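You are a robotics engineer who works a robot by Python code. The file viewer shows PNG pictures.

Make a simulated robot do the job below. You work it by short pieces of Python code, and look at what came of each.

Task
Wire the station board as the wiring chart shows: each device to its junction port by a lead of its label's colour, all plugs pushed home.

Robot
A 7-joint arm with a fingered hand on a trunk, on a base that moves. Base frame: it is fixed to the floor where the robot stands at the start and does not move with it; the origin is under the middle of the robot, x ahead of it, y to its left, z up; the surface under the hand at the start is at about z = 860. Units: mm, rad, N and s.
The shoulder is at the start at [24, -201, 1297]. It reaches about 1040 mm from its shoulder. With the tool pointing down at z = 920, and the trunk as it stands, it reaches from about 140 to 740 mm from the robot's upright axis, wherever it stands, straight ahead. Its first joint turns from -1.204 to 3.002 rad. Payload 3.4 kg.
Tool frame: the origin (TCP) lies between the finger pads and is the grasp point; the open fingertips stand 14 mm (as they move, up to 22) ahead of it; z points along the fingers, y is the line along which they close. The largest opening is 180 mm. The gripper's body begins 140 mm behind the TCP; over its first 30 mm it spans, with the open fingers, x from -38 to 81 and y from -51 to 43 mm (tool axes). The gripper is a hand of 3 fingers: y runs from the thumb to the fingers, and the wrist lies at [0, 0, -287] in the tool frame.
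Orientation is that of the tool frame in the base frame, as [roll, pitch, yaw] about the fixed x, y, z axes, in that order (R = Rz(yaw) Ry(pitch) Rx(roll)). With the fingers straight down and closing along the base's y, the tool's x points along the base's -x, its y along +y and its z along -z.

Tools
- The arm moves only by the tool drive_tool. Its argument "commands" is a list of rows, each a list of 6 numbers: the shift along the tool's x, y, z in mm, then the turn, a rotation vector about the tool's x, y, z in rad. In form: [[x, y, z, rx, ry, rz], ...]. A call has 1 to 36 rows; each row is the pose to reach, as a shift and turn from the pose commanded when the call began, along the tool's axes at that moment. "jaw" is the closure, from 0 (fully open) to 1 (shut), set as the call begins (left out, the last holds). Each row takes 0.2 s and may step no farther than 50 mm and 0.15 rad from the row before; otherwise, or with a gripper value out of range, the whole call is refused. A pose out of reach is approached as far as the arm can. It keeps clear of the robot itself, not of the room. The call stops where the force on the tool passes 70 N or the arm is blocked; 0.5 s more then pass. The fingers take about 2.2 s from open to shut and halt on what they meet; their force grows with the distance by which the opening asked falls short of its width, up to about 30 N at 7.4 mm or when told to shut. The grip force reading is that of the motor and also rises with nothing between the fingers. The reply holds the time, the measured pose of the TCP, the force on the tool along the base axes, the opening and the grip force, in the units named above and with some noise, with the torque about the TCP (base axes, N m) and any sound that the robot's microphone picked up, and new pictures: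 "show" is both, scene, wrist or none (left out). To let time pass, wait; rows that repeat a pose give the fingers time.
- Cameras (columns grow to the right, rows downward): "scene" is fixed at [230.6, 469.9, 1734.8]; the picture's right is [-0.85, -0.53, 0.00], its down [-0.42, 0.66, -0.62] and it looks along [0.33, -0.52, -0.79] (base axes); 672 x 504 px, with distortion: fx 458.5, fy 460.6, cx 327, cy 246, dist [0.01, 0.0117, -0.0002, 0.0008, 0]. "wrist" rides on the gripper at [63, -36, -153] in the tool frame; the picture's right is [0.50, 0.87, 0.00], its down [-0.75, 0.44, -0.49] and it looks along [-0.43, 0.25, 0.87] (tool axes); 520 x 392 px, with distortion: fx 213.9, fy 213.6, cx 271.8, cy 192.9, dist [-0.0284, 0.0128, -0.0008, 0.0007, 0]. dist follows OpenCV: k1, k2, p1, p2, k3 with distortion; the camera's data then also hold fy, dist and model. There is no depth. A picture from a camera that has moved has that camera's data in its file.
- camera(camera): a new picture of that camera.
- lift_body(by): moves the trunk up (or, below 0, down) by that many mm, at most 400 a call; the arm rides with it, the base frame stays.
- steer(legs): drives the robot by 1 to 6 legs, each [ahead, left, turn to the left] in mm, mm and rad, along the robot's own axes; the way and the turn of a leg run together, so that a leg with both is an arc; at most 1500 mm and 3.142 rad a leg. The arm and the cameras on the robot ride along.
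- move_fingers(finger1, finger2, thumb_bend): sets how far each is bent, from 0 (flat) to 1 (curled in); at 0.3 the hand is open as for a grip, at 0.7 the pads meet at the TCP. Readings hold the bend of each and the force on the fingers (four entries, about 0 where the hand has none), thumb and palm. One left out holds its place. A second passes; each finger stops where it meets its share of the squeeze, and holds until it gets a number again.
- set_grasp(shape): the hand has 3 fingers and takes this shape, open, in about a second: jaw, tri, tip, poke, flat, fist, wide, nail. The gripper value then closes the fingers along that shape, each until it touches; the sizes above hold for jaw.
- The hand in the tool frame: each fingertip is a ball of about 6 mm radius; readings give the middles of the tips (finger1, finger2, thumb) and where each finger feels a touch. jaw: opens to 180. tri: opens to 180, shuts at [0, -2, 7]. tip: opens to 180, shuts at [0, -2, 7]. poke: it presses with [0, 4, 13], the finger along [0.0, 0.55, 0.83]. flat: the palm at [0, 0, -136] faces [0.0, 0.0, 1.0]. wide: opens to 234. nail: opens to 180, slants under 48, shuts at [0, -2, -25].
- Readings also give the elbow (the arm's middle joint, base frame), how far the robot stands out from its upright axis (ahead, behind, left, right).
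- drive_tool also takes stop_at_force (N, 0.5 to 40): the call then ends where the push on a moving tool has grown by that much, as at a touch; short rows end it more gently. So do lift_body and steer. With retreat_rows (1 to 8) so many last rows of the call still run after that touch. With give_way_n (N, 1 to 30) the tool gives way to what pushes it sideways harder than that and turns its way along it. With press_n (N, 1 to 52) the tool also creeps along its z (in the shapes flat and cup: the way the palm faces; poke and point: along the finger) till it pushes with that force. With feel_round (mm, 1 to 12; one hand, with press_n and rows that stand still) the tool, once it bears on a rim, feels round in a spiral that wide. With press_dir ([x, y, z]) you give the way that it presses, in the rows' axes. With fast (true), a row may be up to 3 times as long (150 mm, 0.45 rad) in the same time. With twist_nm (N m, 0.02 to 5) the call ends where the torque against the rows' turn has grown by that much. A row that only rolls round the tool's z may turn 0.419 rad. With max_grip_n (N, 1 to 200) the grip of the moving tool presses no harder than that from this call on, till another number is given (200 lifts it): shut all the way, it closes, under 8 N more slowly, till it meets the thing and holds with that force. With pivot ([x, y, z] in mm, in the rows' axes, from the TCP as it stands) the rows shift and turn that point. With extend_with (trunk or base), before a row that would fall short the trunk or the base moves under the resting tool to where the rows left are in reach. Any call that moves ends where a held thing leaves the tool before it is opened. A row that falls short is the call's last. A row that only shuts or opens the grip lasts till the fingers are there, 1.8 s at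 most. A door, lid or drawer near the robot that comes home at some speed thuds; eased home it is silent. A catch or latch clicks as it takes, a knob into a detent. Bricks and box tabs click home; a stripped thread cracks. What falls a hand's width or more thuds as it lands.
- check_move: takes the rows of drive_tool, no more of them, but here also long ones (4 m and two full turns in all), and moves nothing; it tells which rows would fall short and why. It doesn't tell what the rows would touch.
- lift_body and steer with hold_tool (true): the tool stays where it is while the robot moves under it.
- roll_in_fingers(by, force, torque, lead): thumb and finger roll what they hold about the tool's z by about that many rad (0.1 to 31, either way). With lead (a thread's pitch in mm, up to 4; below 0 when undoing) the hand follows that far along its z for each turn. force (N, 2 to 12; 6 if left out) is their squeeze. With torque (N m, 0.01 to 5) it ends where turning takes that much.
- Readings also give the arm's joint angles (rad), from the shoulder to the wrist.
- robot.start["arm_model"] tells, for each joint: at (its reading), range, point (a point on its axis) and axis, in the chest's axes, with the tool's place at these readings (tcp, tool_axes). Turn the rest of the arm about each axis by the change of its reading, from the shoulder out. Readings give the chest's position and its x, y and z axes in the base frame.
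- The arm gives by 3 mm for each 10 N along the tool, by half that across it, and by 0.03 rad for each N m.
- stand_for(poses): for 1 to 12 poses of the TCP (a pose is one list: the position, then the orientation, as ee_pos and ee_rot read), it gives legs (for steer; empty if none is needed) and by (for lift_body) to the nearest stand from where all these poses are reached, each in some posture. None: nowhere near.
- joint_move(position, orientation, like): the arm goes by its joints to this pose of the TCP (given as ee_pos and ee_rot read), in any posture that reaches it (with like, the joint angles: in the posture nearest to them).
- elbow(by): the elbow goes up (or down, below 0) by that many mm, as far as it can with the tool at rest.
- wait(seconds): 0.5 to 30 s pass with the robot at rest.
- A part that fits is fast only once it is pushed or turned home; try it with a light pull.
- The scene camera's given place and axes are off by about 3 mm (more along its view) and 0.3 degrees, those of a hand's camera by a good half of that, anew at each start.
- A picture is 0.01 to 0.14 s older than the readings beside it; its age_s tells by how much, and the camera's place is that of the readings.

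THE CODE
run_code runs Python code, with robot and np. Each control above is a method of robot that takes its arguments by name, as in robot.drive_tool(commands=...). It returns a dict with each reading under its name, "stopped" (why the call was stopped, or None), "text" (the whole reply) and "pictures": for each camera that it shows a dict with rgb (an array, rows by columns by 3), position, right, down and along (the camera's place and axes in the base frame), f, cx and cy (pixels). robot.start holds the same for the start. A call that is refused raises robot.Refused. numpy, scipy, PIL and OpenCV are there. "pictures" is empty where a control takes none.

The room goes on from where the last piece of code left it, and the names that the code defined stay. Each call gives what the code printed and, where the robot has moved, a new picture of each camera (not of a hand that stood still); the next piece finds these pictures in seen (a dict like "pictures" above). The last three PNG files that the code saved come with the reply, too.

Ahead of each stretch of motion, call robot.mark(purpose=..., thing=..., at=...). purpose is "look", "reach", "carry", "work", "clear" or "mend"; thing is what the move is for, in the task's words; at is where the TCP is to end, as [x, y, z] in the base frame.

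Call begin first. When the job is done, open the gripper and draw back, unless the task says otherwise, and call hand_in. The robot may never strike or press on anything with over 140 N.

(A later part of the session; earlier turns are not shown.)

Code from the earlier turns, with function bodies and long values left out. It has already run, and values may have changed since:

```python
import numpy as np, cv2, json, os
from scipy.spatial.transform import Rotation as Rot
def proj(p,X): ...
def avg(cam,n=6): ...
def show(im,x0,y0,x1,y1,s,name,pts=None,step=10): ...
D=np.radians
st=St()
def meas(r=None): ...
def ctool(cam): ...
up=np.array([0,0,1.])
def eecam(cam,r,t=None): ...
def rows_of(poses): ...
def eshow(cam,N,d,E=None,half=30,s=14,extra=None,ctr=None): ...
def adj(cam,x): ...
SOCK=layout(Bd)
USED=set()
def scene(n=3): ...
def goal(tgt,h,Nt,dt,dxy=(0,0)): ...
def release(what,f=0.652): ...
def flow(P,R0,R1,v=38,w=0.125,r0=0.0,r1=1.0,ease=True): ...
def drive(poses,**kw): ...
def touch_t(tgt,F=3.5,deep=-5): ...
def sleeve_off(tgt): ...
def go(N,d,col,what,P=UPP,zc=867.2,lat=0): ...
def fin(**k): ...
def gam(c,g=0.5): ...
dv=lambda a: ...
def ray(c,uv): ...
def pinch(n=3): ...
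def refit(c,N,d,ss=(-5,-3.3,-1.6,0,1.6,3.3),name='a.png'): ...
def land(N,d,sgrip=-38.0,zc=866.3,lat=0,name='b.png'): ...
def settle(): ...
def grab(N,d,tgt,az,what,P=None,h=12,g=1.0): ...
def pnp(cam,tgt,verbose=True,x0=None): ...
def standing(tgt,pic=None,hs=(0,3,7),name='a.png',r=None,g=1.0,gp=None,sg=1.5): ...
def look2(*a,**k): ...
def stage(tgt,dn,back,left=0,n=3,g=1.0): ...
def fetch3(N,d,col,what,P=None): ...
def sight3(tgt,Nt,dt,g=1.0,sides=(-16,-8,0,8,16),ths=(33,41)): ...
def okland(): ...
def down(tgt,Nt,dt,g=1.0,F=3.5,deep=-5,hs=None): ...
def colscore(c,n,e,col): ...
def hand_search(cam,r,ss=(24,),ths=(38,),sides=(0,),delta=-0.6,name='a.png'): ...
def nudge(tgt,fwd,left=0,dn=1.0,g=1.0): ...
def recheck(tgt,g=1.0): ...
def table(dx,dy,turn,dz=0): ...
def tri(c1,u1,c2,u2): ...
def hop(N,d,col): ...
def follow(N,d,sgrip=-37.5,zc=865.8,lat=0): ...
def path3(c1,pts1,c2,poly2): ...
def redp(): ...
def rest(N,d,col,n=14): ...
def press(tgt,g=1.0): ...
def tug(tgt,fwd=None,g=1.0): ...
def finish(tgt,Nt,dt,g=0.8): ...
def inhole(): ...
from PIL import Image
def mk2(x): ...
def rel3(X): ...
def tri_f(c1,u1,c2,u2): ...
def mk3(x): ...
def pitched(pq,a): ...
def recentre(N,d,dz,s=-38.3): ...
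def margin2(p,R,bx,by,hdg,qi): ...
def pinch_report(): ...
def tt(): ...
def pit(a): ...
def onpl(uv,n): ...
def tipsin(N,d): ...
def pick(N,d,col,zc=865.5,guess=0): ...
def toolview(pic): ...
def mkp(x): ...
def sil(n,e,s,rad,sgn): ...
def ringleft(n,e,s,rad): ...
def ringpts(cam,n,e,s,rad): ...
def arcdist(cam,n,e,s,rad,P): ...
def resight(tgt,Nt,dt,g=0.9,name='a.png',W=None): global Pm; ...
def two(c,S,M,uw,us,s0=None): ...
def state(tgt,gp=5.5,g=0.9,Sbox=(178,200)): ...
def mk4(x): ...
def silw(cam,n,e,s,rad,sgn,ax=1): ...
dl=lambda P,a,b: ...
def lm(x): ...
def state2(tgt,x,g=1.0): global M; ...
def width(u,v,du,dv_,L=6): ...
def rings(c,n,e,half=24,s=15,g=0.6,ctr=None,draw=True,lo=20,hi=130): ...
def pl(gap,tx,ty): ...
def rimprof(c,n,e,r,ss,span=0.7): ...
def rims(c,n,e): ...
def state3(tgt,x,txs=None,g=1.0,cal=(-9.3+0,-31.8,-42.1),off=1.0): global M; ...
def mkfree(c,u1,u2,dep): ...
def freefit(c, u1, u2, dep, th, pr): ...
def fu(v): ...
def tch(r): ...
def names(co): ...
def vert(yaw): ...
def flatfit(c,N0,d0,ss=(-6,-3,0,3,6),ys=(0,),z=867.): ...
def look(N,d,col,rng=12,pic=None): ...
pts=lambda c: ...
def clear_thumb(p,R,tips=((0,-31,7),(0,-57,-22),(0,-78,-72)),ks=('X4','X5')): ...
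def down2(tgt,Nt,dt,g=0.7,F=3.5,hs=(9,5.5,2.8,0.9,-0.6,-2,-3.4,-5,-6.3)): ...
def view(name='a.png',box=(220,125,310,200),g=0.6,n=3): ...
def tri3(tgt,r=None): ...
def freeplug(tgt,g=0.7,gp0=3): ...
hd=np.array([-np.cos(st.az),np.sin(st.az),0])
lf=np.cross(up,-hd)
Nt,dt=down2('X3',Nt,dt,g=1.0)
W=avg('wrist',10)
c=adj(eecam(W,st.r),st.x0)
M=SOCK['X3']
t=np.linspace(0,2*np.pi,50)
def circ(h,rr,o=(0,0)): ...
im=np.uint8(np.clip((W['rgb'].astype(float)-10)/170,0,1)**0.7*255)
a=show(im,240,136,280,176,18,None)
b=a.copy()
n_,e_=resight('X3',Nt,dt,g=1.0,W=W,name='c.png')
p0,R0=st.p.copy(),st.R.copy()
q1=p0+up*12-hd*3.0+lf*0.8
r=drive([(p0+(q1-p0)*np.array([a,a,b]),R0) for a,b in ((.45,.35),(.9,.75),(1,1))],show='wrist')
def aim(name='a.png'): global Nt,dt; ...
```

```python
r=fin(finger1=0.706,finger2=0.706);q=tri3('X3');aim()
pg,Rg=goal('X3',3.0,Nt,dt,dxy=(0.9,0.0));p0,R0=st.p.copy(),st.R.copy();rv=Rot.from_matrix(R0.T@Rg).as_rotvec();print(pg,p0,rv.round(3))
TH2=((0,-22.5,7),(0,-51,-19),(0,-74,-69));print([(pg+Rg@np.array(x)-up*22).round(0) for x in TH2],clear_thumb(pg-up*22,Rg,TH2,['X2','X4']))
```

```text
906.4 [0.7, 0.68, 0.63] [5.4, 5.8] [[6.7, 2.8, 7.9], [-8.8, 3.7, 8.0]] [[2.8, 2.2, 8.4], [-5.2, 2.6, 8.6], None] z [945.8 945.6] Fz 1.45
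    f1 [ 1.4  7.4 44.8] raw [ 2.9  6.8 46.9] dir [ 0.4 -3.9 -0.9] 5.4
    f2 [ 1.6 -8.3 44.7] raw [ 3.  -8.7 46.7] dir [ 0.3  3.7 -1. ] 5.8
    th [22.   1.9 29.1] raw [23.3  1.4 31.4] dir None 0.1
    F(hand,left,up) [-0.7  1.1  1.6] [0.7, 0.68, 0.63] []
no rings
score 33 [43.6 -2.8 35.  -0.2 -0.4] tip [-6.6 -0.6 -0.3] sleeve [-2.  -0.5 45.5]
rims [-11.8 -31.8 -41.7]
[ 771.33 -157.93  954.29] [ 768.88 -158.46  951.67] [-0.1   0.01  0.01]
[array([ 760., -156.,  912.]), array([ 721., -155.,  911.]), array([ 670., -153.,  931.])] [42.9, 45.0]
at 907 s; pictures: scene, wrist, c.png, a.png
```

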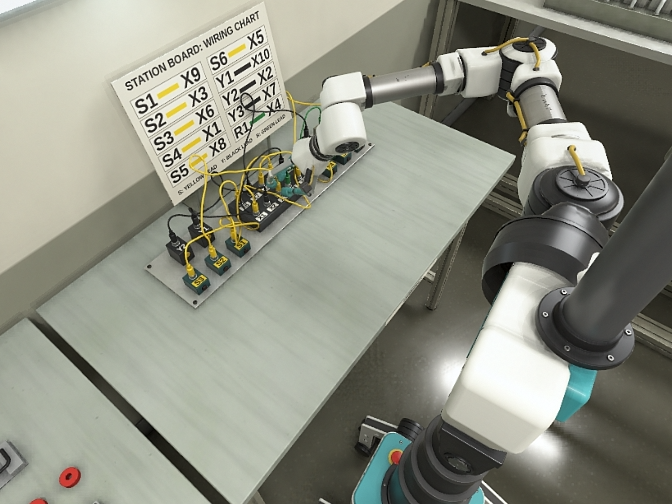

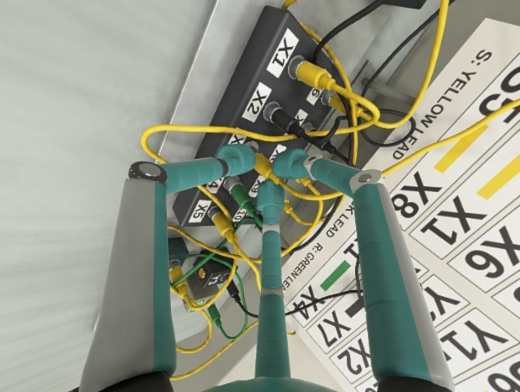

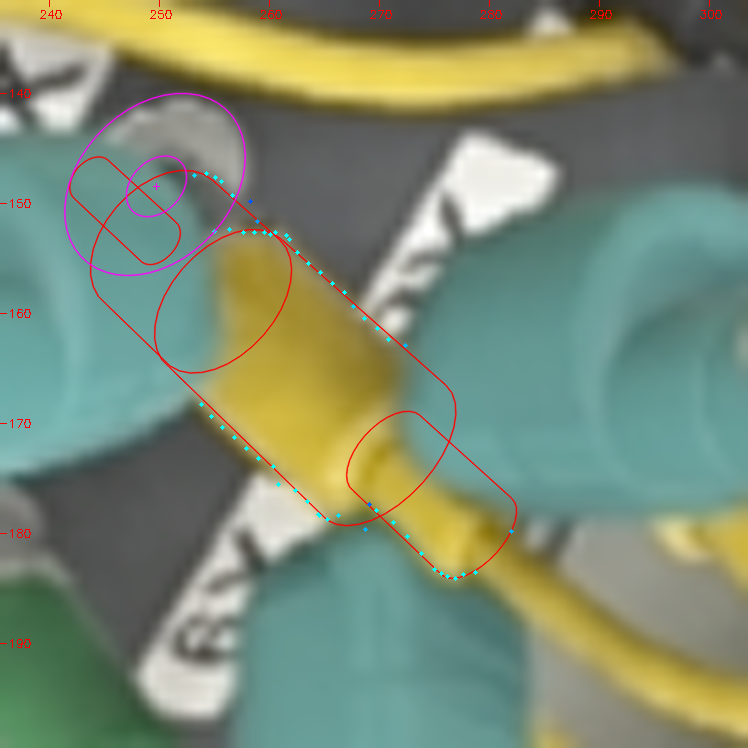

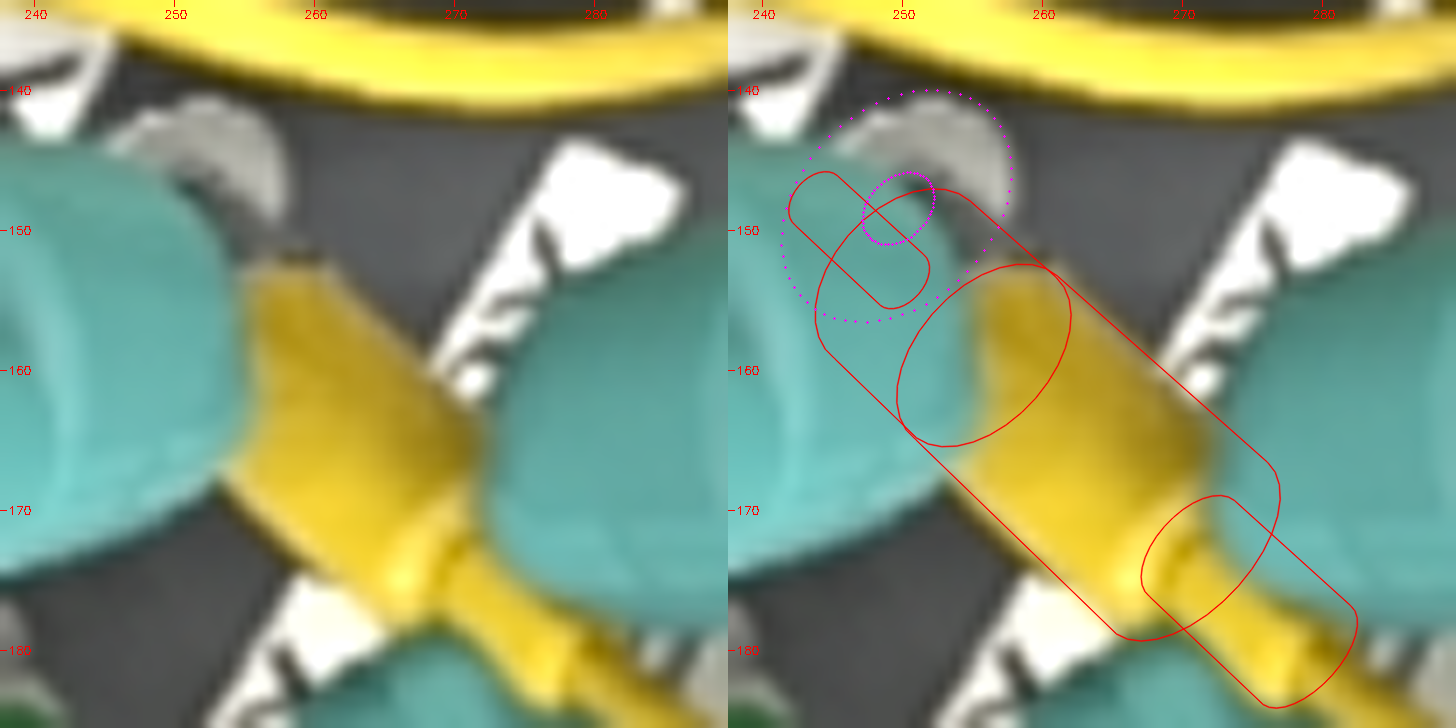

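```python
st.az=D(-3);hd=np.array([-np.cos(st.az),np.sin(st.az),0]);lf=np.cross(up,-hd)
pg,Rg=goal('X3',3.5,Nt,dt,dxy=(0.3,0.0));p0,R0=st.p.copy(),st.R.copy()
ps=flow([p0,p0+up*4.5,pg+up*1.5,pg],R0,Rg,v=4,w=0.05,r0=0.15,r1=0.9)
t=robot.check_move(commands=rows_of(ps+[(pg-up*25,Rg)]))['text'];print(t,len(ps))
r=drive(ps,show='wrist');print(r['time'],r['stopped'],r['ee_pos'],r['fingertips'])
r=fin(thumb_bend=0.59);q=tri3('X3');aim()
```

```text
every row is in reach
fingertips at the last pose, as now bent (base frame): [[776.0, -152.0, 925.0], [776.0, -168.0, 924.0], [758.0, -158.0, 908.0]] 6
908.0 None [768.7, -158.1, 952.0] [[6.4, 3.3, 7.2], [-8.8, 3.7, 8.0], [-0.4, -22.3, 7.6]]
   909.1 [0.7, 0.68, 0.59] [4.7, 4.9] [[6.4, 3.3, 7.2], [-8.8, 3.7, 8.0]] [[3.6, 2.5, 8.1], [-5.8, 2.2, 8.3], None] z [949.3 948.4] Fz -0.18
    f1 [-0.4  8.7 48.5] raw [ 1.3  8.1 50.4] dir [ 0.1 -2.7 -1.3] 4.7
    f2 [-0.4 -6.7 47.6] raw [ 1.3 -7.1 49.4] dir [ 0.7  3.1 -1.1] 4.9
    th [24.6  4.4 24.4] raw [26.   3.8 26.7] dir None 0.0
    F(hand,left,up) [ 0.8 -0.1  0.4] [0.7, 0.68, 0.59] []
no rings
score 48 [46.4 -1.2 36.  -0.4 -0.3] tip [-2.5  2.   1.8] sleeve [-0.1  0.8 47.7]
rims [ -9.4 -31.5 -41.4]
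at 909 s; pictures: scene, wrist, c.png, a.png
```

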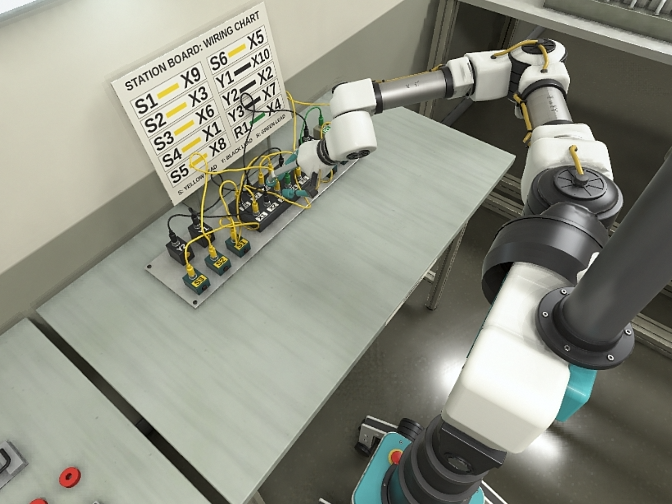

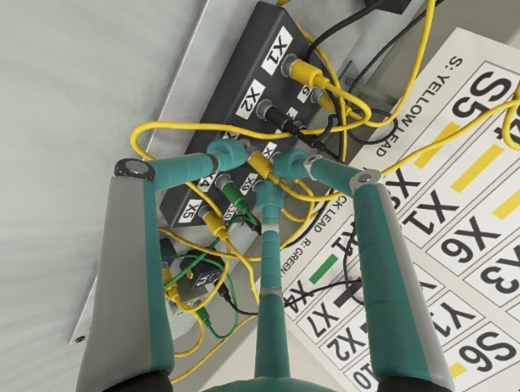

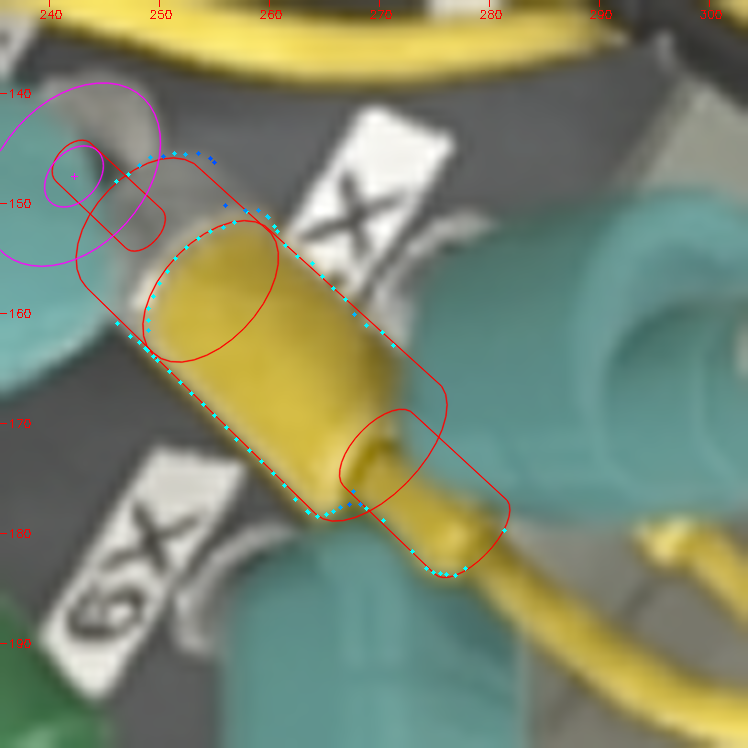

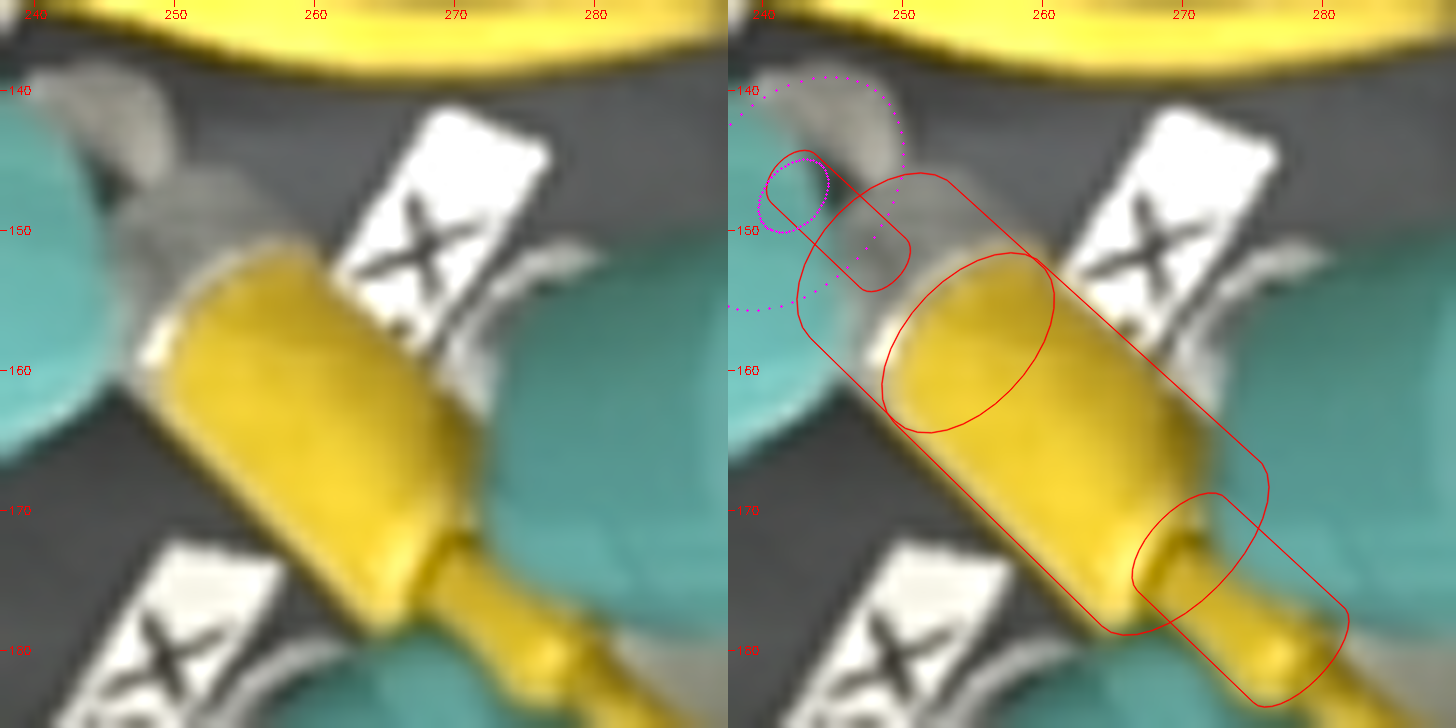

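```python
p0,R0=st.p.copy(),st.R.copy();q1=p0+[3.1,-1.5,0.3]
r=drive([(p0+(q1-p0)*0.7,R0),(q1,R0)],show='wrist');print(r['time'],r['stopped'],r['ee_pos'],r['fingertips']);q=tri3('X3');aim()
print(ctool(st.W)[0],meas()[0])
```

```text
909.9 None [771.4, -160.7, 952.1] [[6.4, 3.3, 7.2], [-8.8, 3.7, 8.0], [-0.3, -30.6, 7.4]]
    f1 [-3.   5.9 48.6] raw [-1.3  5.2 50.5] dir [ 0.4 -3.8 -1.6] 4.7
    f2 [-2.9 -9.5 47.7] raw [-1.3 -9.9 49.5] dir [ 0.9  2.9 -0.8] 4.9
    th [22.   1.5 24.5] raw [23.4  1.  26.8] dir None 0.0
    F(hand,left,up) [ 1.1 -0.5  0. ] [0.7, 0.68, 0.59] []
no rings
score 50 [51.6  1.2 36.2 -0.5 -0.2] tip [-3.9  1.1  2.1] sleeve [ 2.6 -2.  47.6]
rims [-10.7 -31.4 -42. ]
[ 770.39 -161.34  952.98] [ 771.4 -160.7  952.1]
at 910 s; pictures: scene, wrist, c.png, a.png
```

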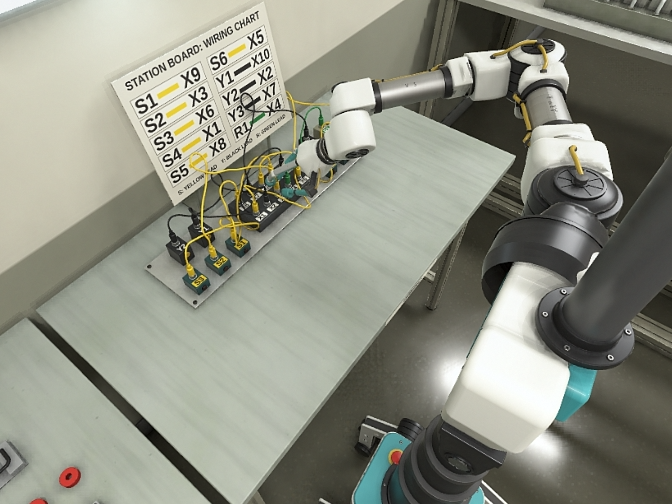

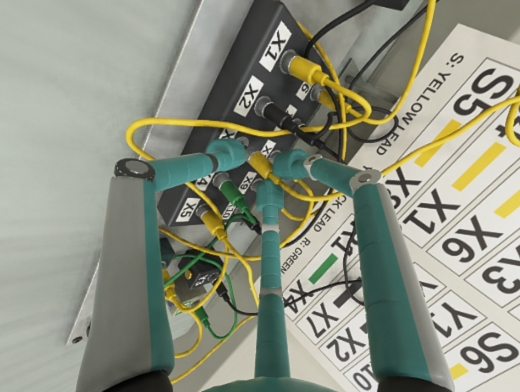

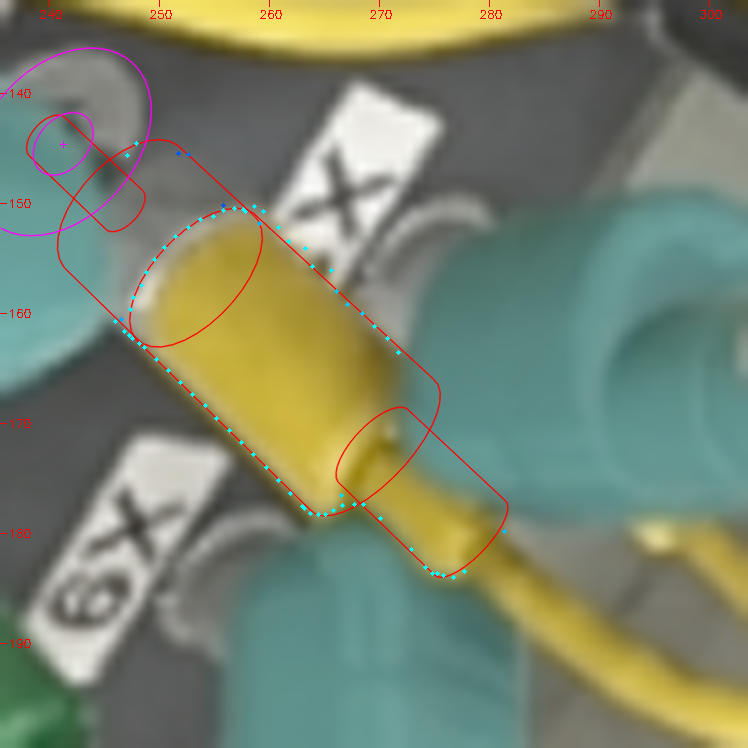

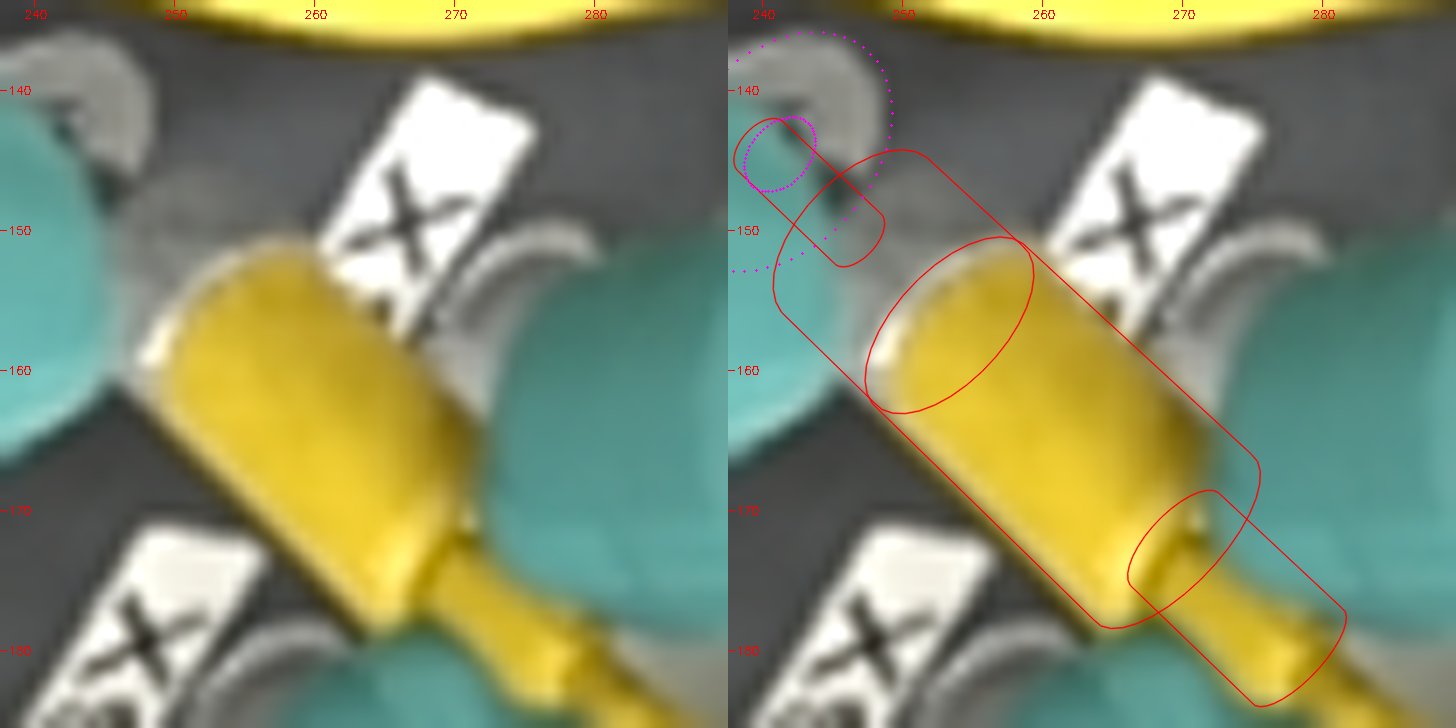

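```python
Pm=np.mean(st.r['fingertips'][:2],0);Nt,dt=mkp([46.4,-1.2,35.5,-0.4,-0.3])
p0,R0=st.p.copy(),st.R.copy()
r=drive([(p0-up*z,R0) for z in (1.5,3.2,4.8,6.4,8,9.5)],stop_at_force=3.5,show='wrist');print(r['time'],r['stopped'],r['ee_pos'],r['fingertips']);q=tri3('X3')
W=avg('wrist',6);im=np.uint8(np.clip((W['rgb'].astype(float)-10)/190,0,1)**0.8*255);show(im,232,130,292,190,16,'a.png');
```

```text
911.9 stopped in row 6: the force on the tool changed by as much as was asked; the commanded pose now lies on the row's line, as far along as the tool got [772.3, -161.1, 946.3] [[7.0, 4.2, 7.5], [-8.4, 4.2, 8.3], [-0.3, -30.6, 7.4]]
    f1 [-4.8  6.  43.3] raw [-3.   5.3 45.2] dir [ 1.4 -3.9 -1.3] 5.3
    f2 [-4.4 -9.6 42. ] raw [ -2.7 -10.   43.9] dir [ 1.1  2.1 -1.3] 5.7
    th [21.2  1.1 18.7] raw [22.6  0.5 21. ] dir None 0.1
    F(hand,left,up) [-0.3 -0.7  1.7] [0.69, 0.68, 0.59] []
at 912 s; pictures: scene, wrist, a.png
```

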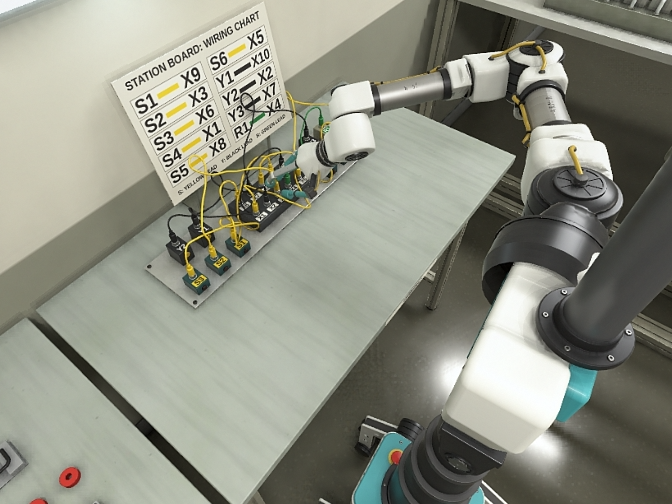

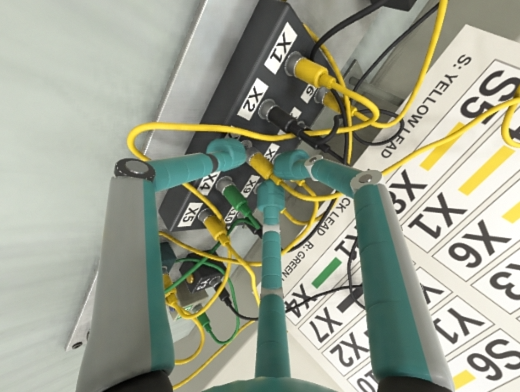

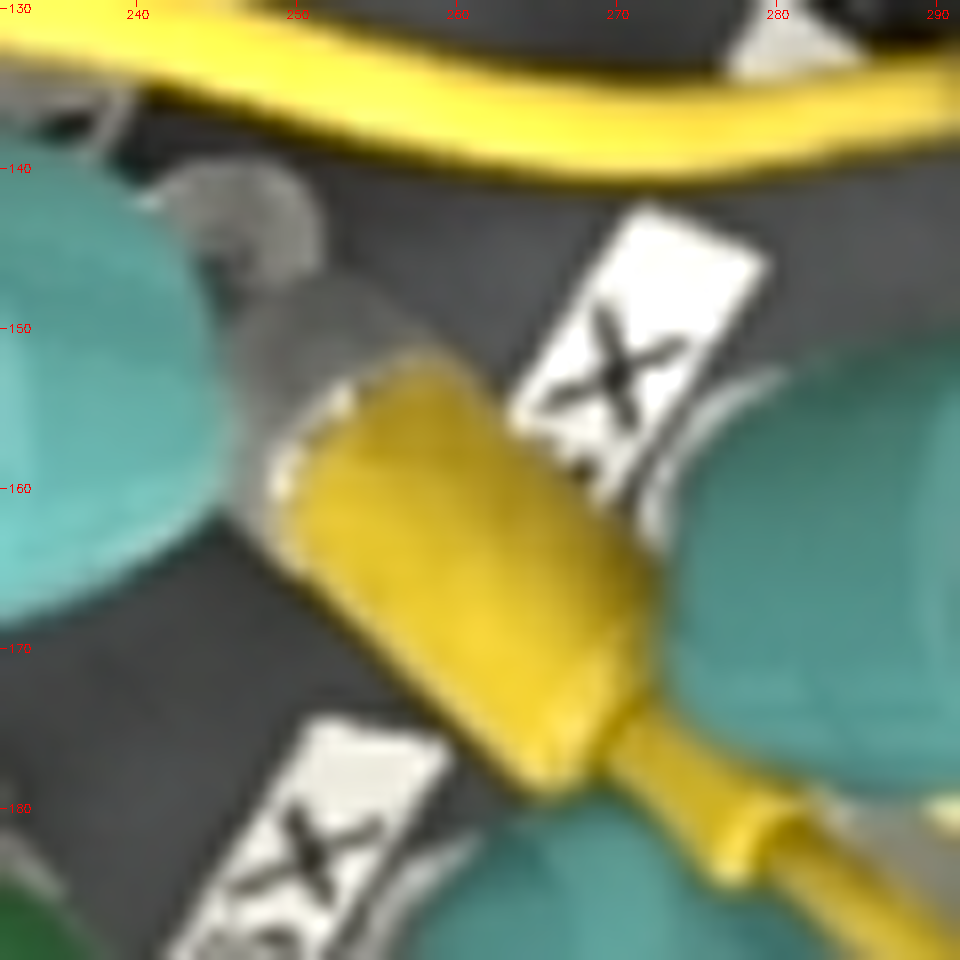

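```python
robot.mark(purpose='work',thing='press the yellow plug home in X3',at=[float(v) for v in st.p+hd*8-up*17])
r=fin(thumb_bend=0.628);st.dp=np.array([0.1,1.45,-0.55])
o=stage('X3',7.5,5.6,1.7,n=4,g=1.0);print(st.snap);q=tri3('X3')
```

```text
912.8 [0.7, 0.68, 0.62] [4.7, 5.1] [[6.3, 3.7, 6.6], [-9.9, 3.6, 8.1]] [[1.0, 2.7, 7.5], [-6.1, 3.3, 9.1], None] z [944.2 942.4] Fz 1.95
913.9 None [[5.7, 5.8, 8.4], [-10.6, 5.1, 8.5]]
   pinch rel socket (toward hand, left, up) [ 0.  -1.3 38.4] half width 8.2 F [0.4, 0.2, 6.7] ff [5.9, 6.8] 0.0 []
no rings
score 39 gap 4.5 rms 0.30 sleeve (toward hand, left, up) [ 3.4 -0.1 40.4]
False
    f1 [-0.7  6.9 39. ] raw [ 1.3  6.2 40.7] dir [ 0.8 -4.2 -0.7] 5.9
    f2 [ 0.8 -9.5 37.8] raw [  2.7 -10.   39.5] dir [-0.2  4.1  0.2] 6.8
    th [22.4  3.5 17.7] raw [24.1  2.9 19.7] dir None 0.0
    F(hand,left,up) [-0.4  0.2  6.7] [0.69, 0.67, 0.62] []
at 914 s; pictures: scene, wrist, a.png
```

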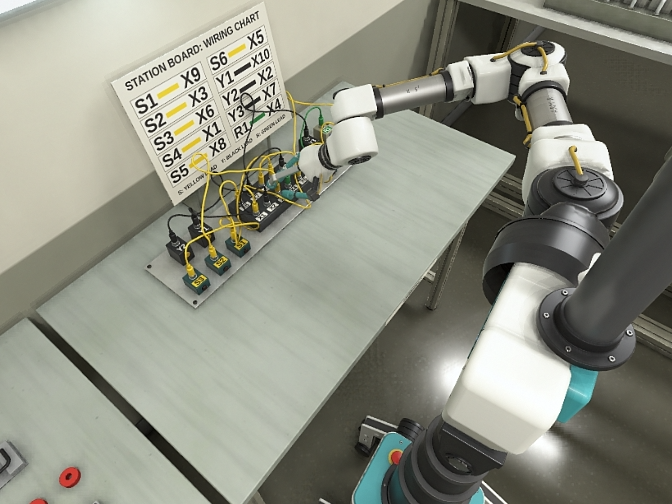

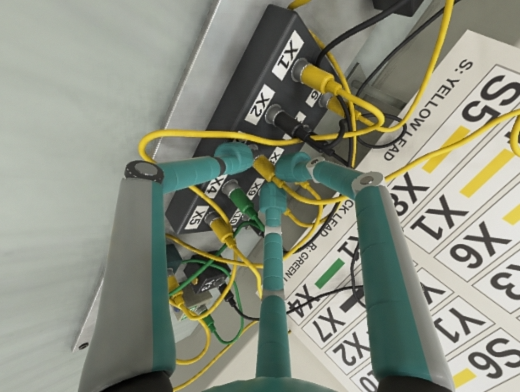

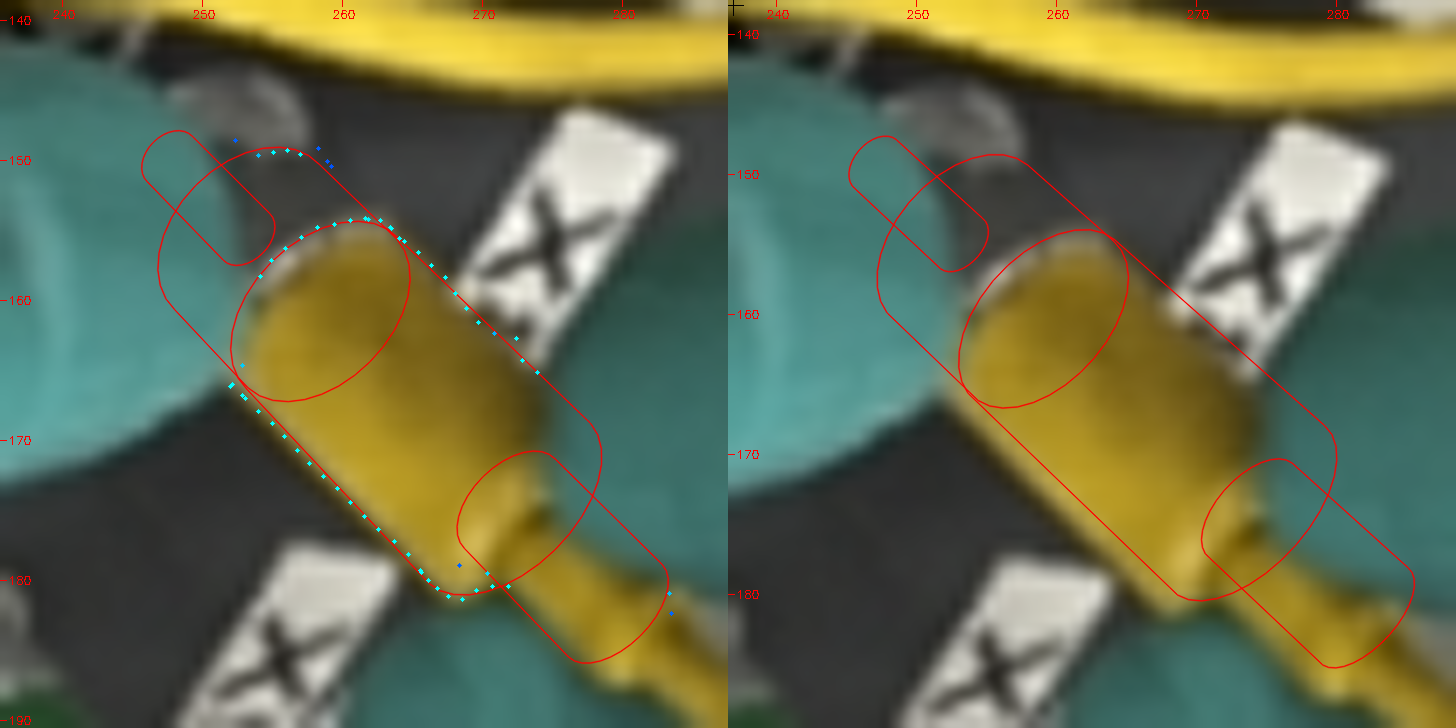

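```python
o=stage('X3',7,2.0,1.3,n=4,g=1.0);print(st.snap);q=tri3('X3')
```

```text
915.3 None [[5.1, 8.9, 7.6], [-12.4, 10.3, 8.3]]
   pinch rel socket (toward hand, left, up) [-2.2 -2.4 38.7] half width 8.8 F [-0.3, -0.1, 10.9] ff [6.6, 7.0] 0.0 []
no rings
score 40 gap 5.7 rms 0.43 sleeve (toward hand, left, up) [ 3.9  0.6 41.5]
False
    f1 [-2.   6.4 38.8] raw [ 0.1  5.8 40.5] dir [-0.6 -3.2 -1.8] 6.6
    f2 [ -2.4 -11.3  38.5] raw [ -0.4 -11.8  40.2] dir [ 0.7  3.3 -2.2] 7.0
    th [22.7  3.9 14.6] raw [24.4  3.4 16.7] dir None 0.0
    F(hand,left,up) [ 0.3 -0.1 10.9] [0.69, 0.66, 0.62] []
at 915 s; pictures: scene, wrist, a.png
```

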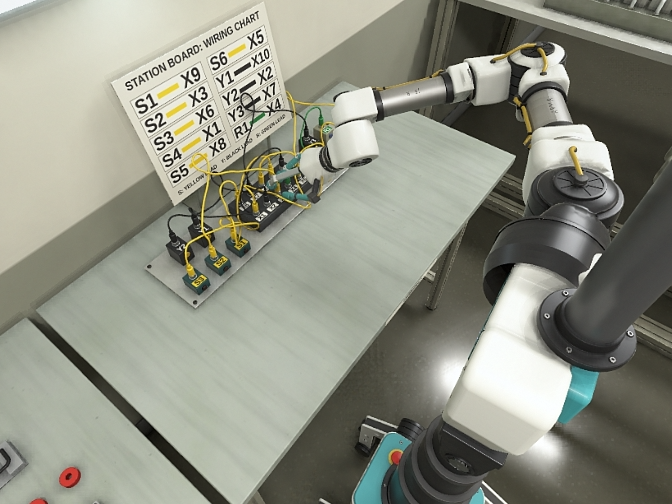

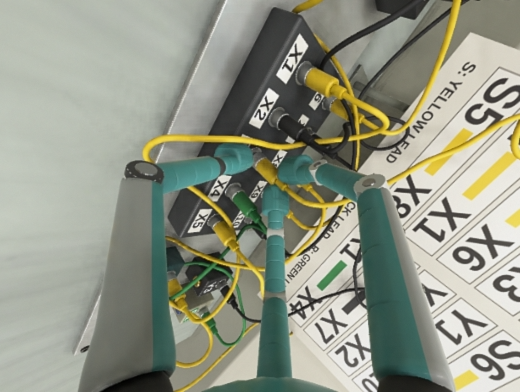

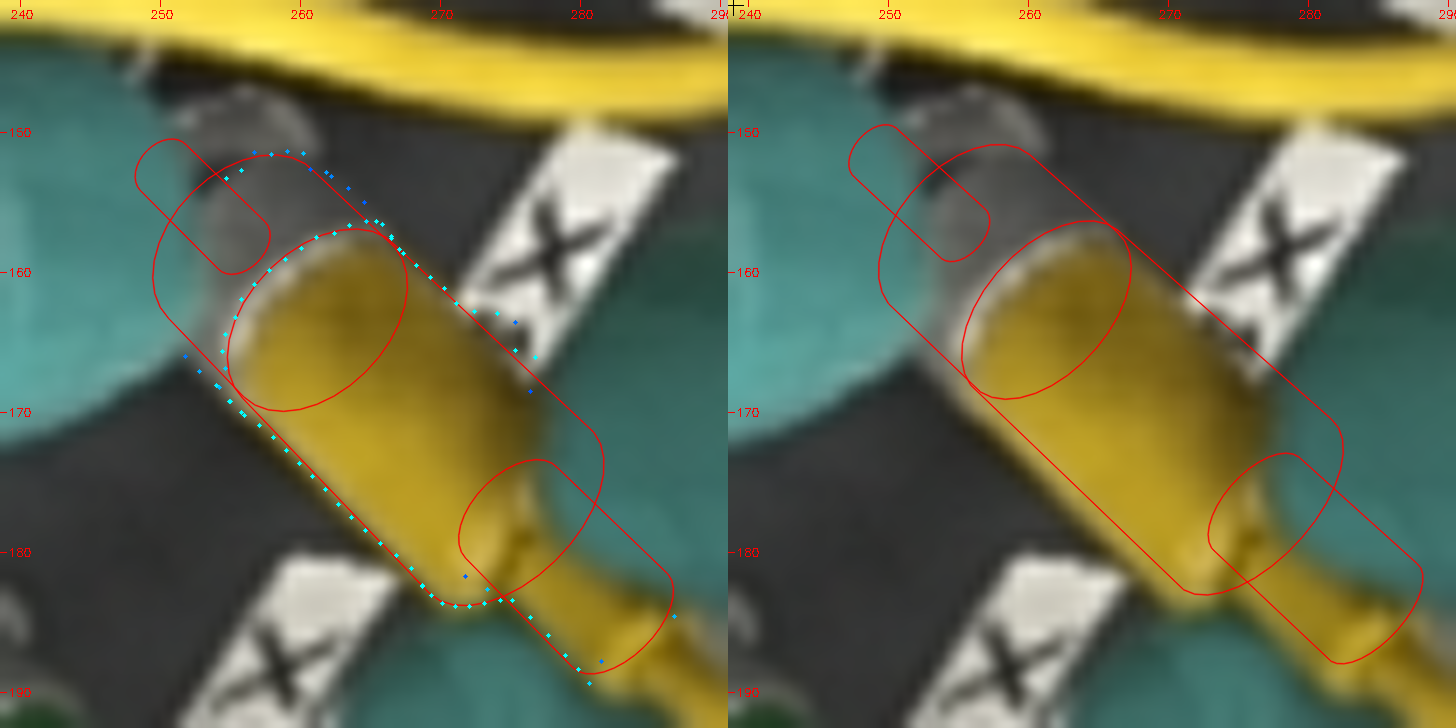

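```python
o=stage('X3',4,3.8,2.7,n=4,g=1.0);print(st.snap);q=tri3('X3')
```

```text
916.3 None [[5.1, 8.9, 7.6], [-12.3, 11.2, 8.1]]
   pinch rel socket (toward hand, left, up) [ 2.6  1.5 33.3] half width 8.7 F [0.8, -1.3, 10.7] ff [5.2, 6.8] 0.1 ['heard: snap']
no rings
score 34 gap -1.5 rms 0.40 sleeve (toward hand, left, up) [ 1.   0.8 34.5]
True
    f1 [ 3.1 10.3 33. ] raw [ 5.1  9.7 34.7] dir [-0.  -3.8 -1.7] 5.2
    f2 [ 2.1 -7.4 33.5] raw [ 4.1 -7.8 35.1] dir [-0.   3.7 -3.4] 6.8
    th [27.7  7.8  8.8] raw [29.4  7.2 10.9] dir None 0.1
    F(hand,left,up) [-0.7 -1.3 10.7] [0.69, 0.66, 0.62] ['heard: snap']
at 916 s; pictures: scene, wrist, a.png
```

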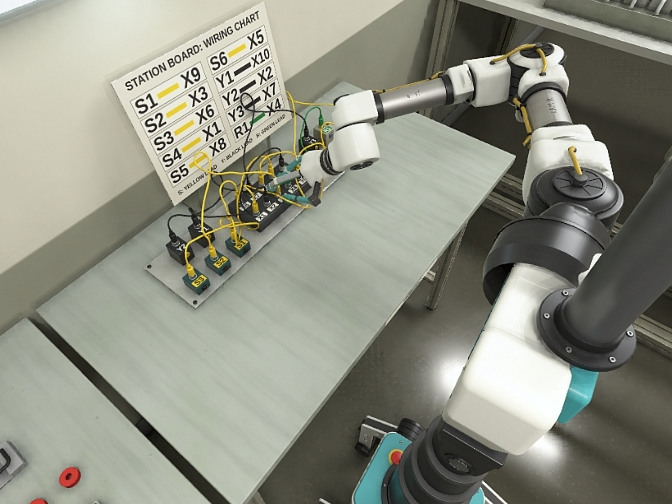

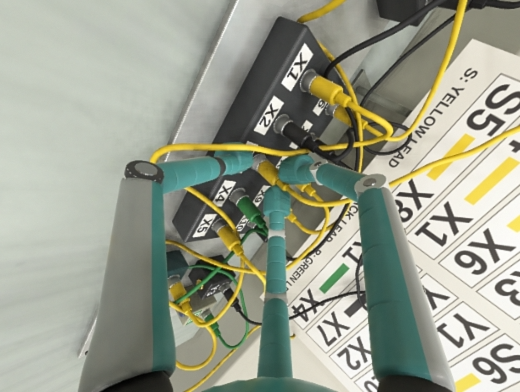

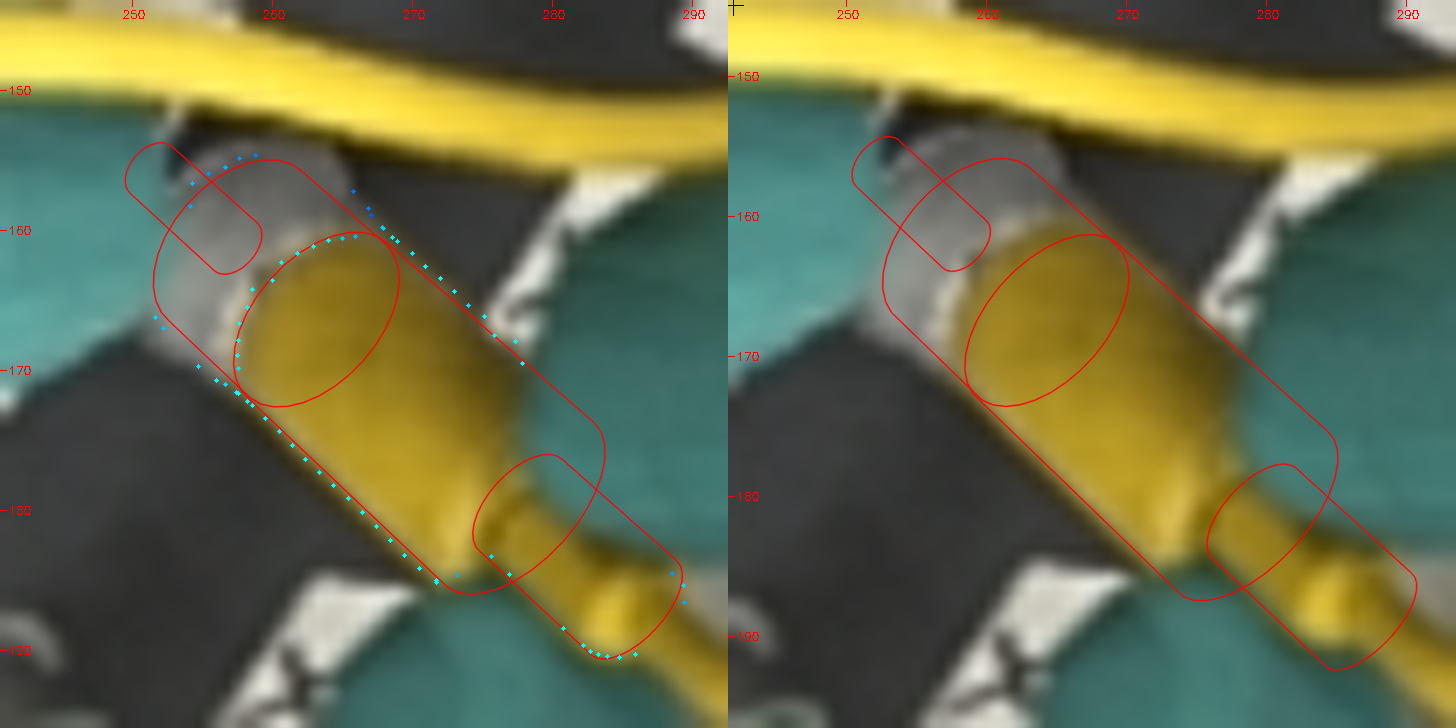

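```python
gp=tug('X3',fwd=6.5,g=1.0);q=tri3('X3')
```

```text
pinch rel socket (toward hand, left, up) [ 0.7  0.5 37.6] half width 8.8 F [-0.5, -0.5, -1.5] ff [1.9, 1.8] 0.0 []
no rings
score 30 gap 1.5 rms 0.40 sleeve (toward hand, left, up) [ 2.3  0.5 37.5]
    f1 [ 1.7  9.6 37.4] raw [ 3.7  8.9 39.1] dir [-1.2 -5.4  0.5] 1.9
    f2 [-0.3 -8.5 37.9] raw [ 1.6 -9.  39.6] dir [0.6 5.1 0. ] 1.8
    th [21.9  6.2 17.4] raw [23.6  5.6 19.4] dir None 0.0
    F(hand,left,up) [ 0.5 -0.5 -1.5] [0.7, 0.67, 0.62] []
at 918 s; pictures: scene, wrist, c.png
```

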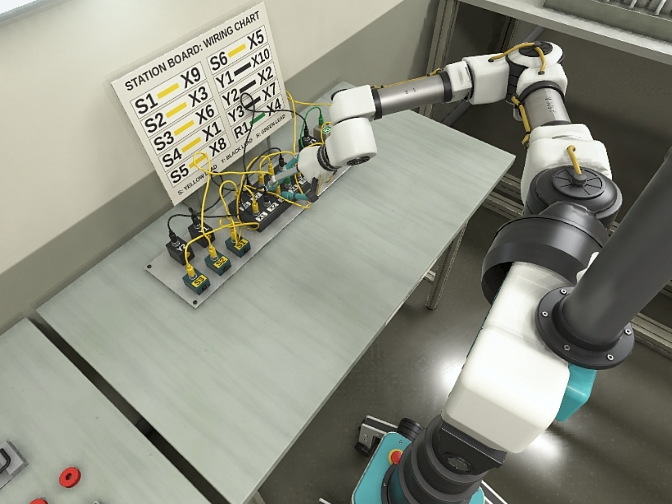

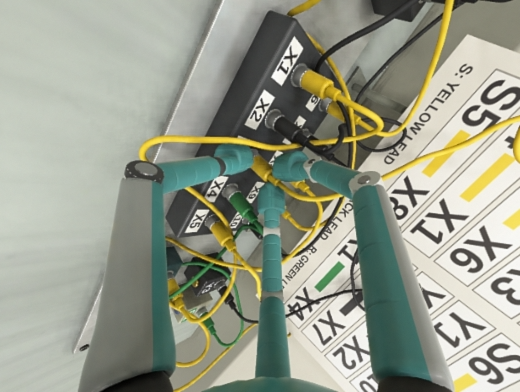

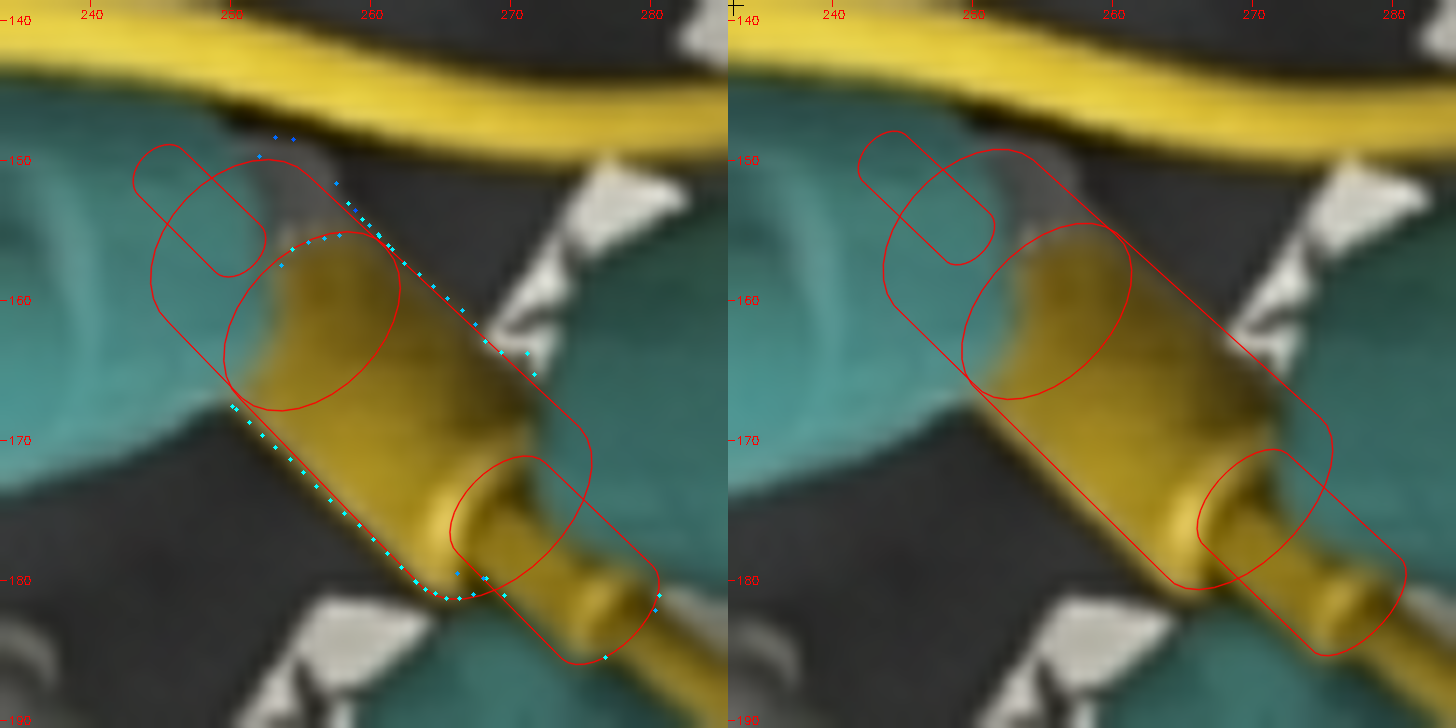

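```python
USED.add('X3')
release('yellow plug in X3',0.655)
gp,sl=freeplug('X3',g=1.0,gp0=0)
st.p,st.R=meas();p0,R0=st.p.copy(),st.R.copy()
q1=p0-R0[:,2]*80+up*35
robot.mark(purpose='clear',thing='yellow plug in X3',at=[float(v) for v in q1])
r=drive([(p0+(q1-p0)*f+up*k,R0) for f,k in ((0.11,2),(0.40,4),(0.74,3),(0.94,1),(1.0,0))],show='both');print(r['time'],r['stopped'],r['ee_pos'],r['force'],r['finger forces'])
W=avg('wrist',5);Image.fromarray(cv2.resize(W['rgb'],None,fx=2.6,fy=2.6,interpolation=cv2.INTER_CUBIC)).save('a.png')
S=scene(6);Image.fromarray(cv2.resize(S['rgb'][80:320,135:395],None,fx=4.5,fy=4.5,interpolation=cv2.INTER_CUBIC)).save('b.png')
```

```text
open [[15.2, 8.9, 6.4], [-15.5, 7.8, 7.1], [0.4, -21.5, 6.7]] [0.1, 0.0, 0.0, 0.1, 0.1, 0.0]
no rings
score 45 gap 2.4 rms 0.34 sleeve (toward hand, left, up) [ 5.5  3.  37.9]
dp [-0.16  1.43 -0.71] rims [-10.  -33.3 -43.7] [-10.  -33.3 -43.7]
closed pinch [ 0.7  4.7 36.9]
920.0 None [711.7, -157.3, 1036.9] [-0.1, 0.2, -0.3] [0.1, 0.0, 0.1, 0.0, 0.1, 0.0]
at 920 s; pictures: scene, wrist, c.png, a.png, b.png
```

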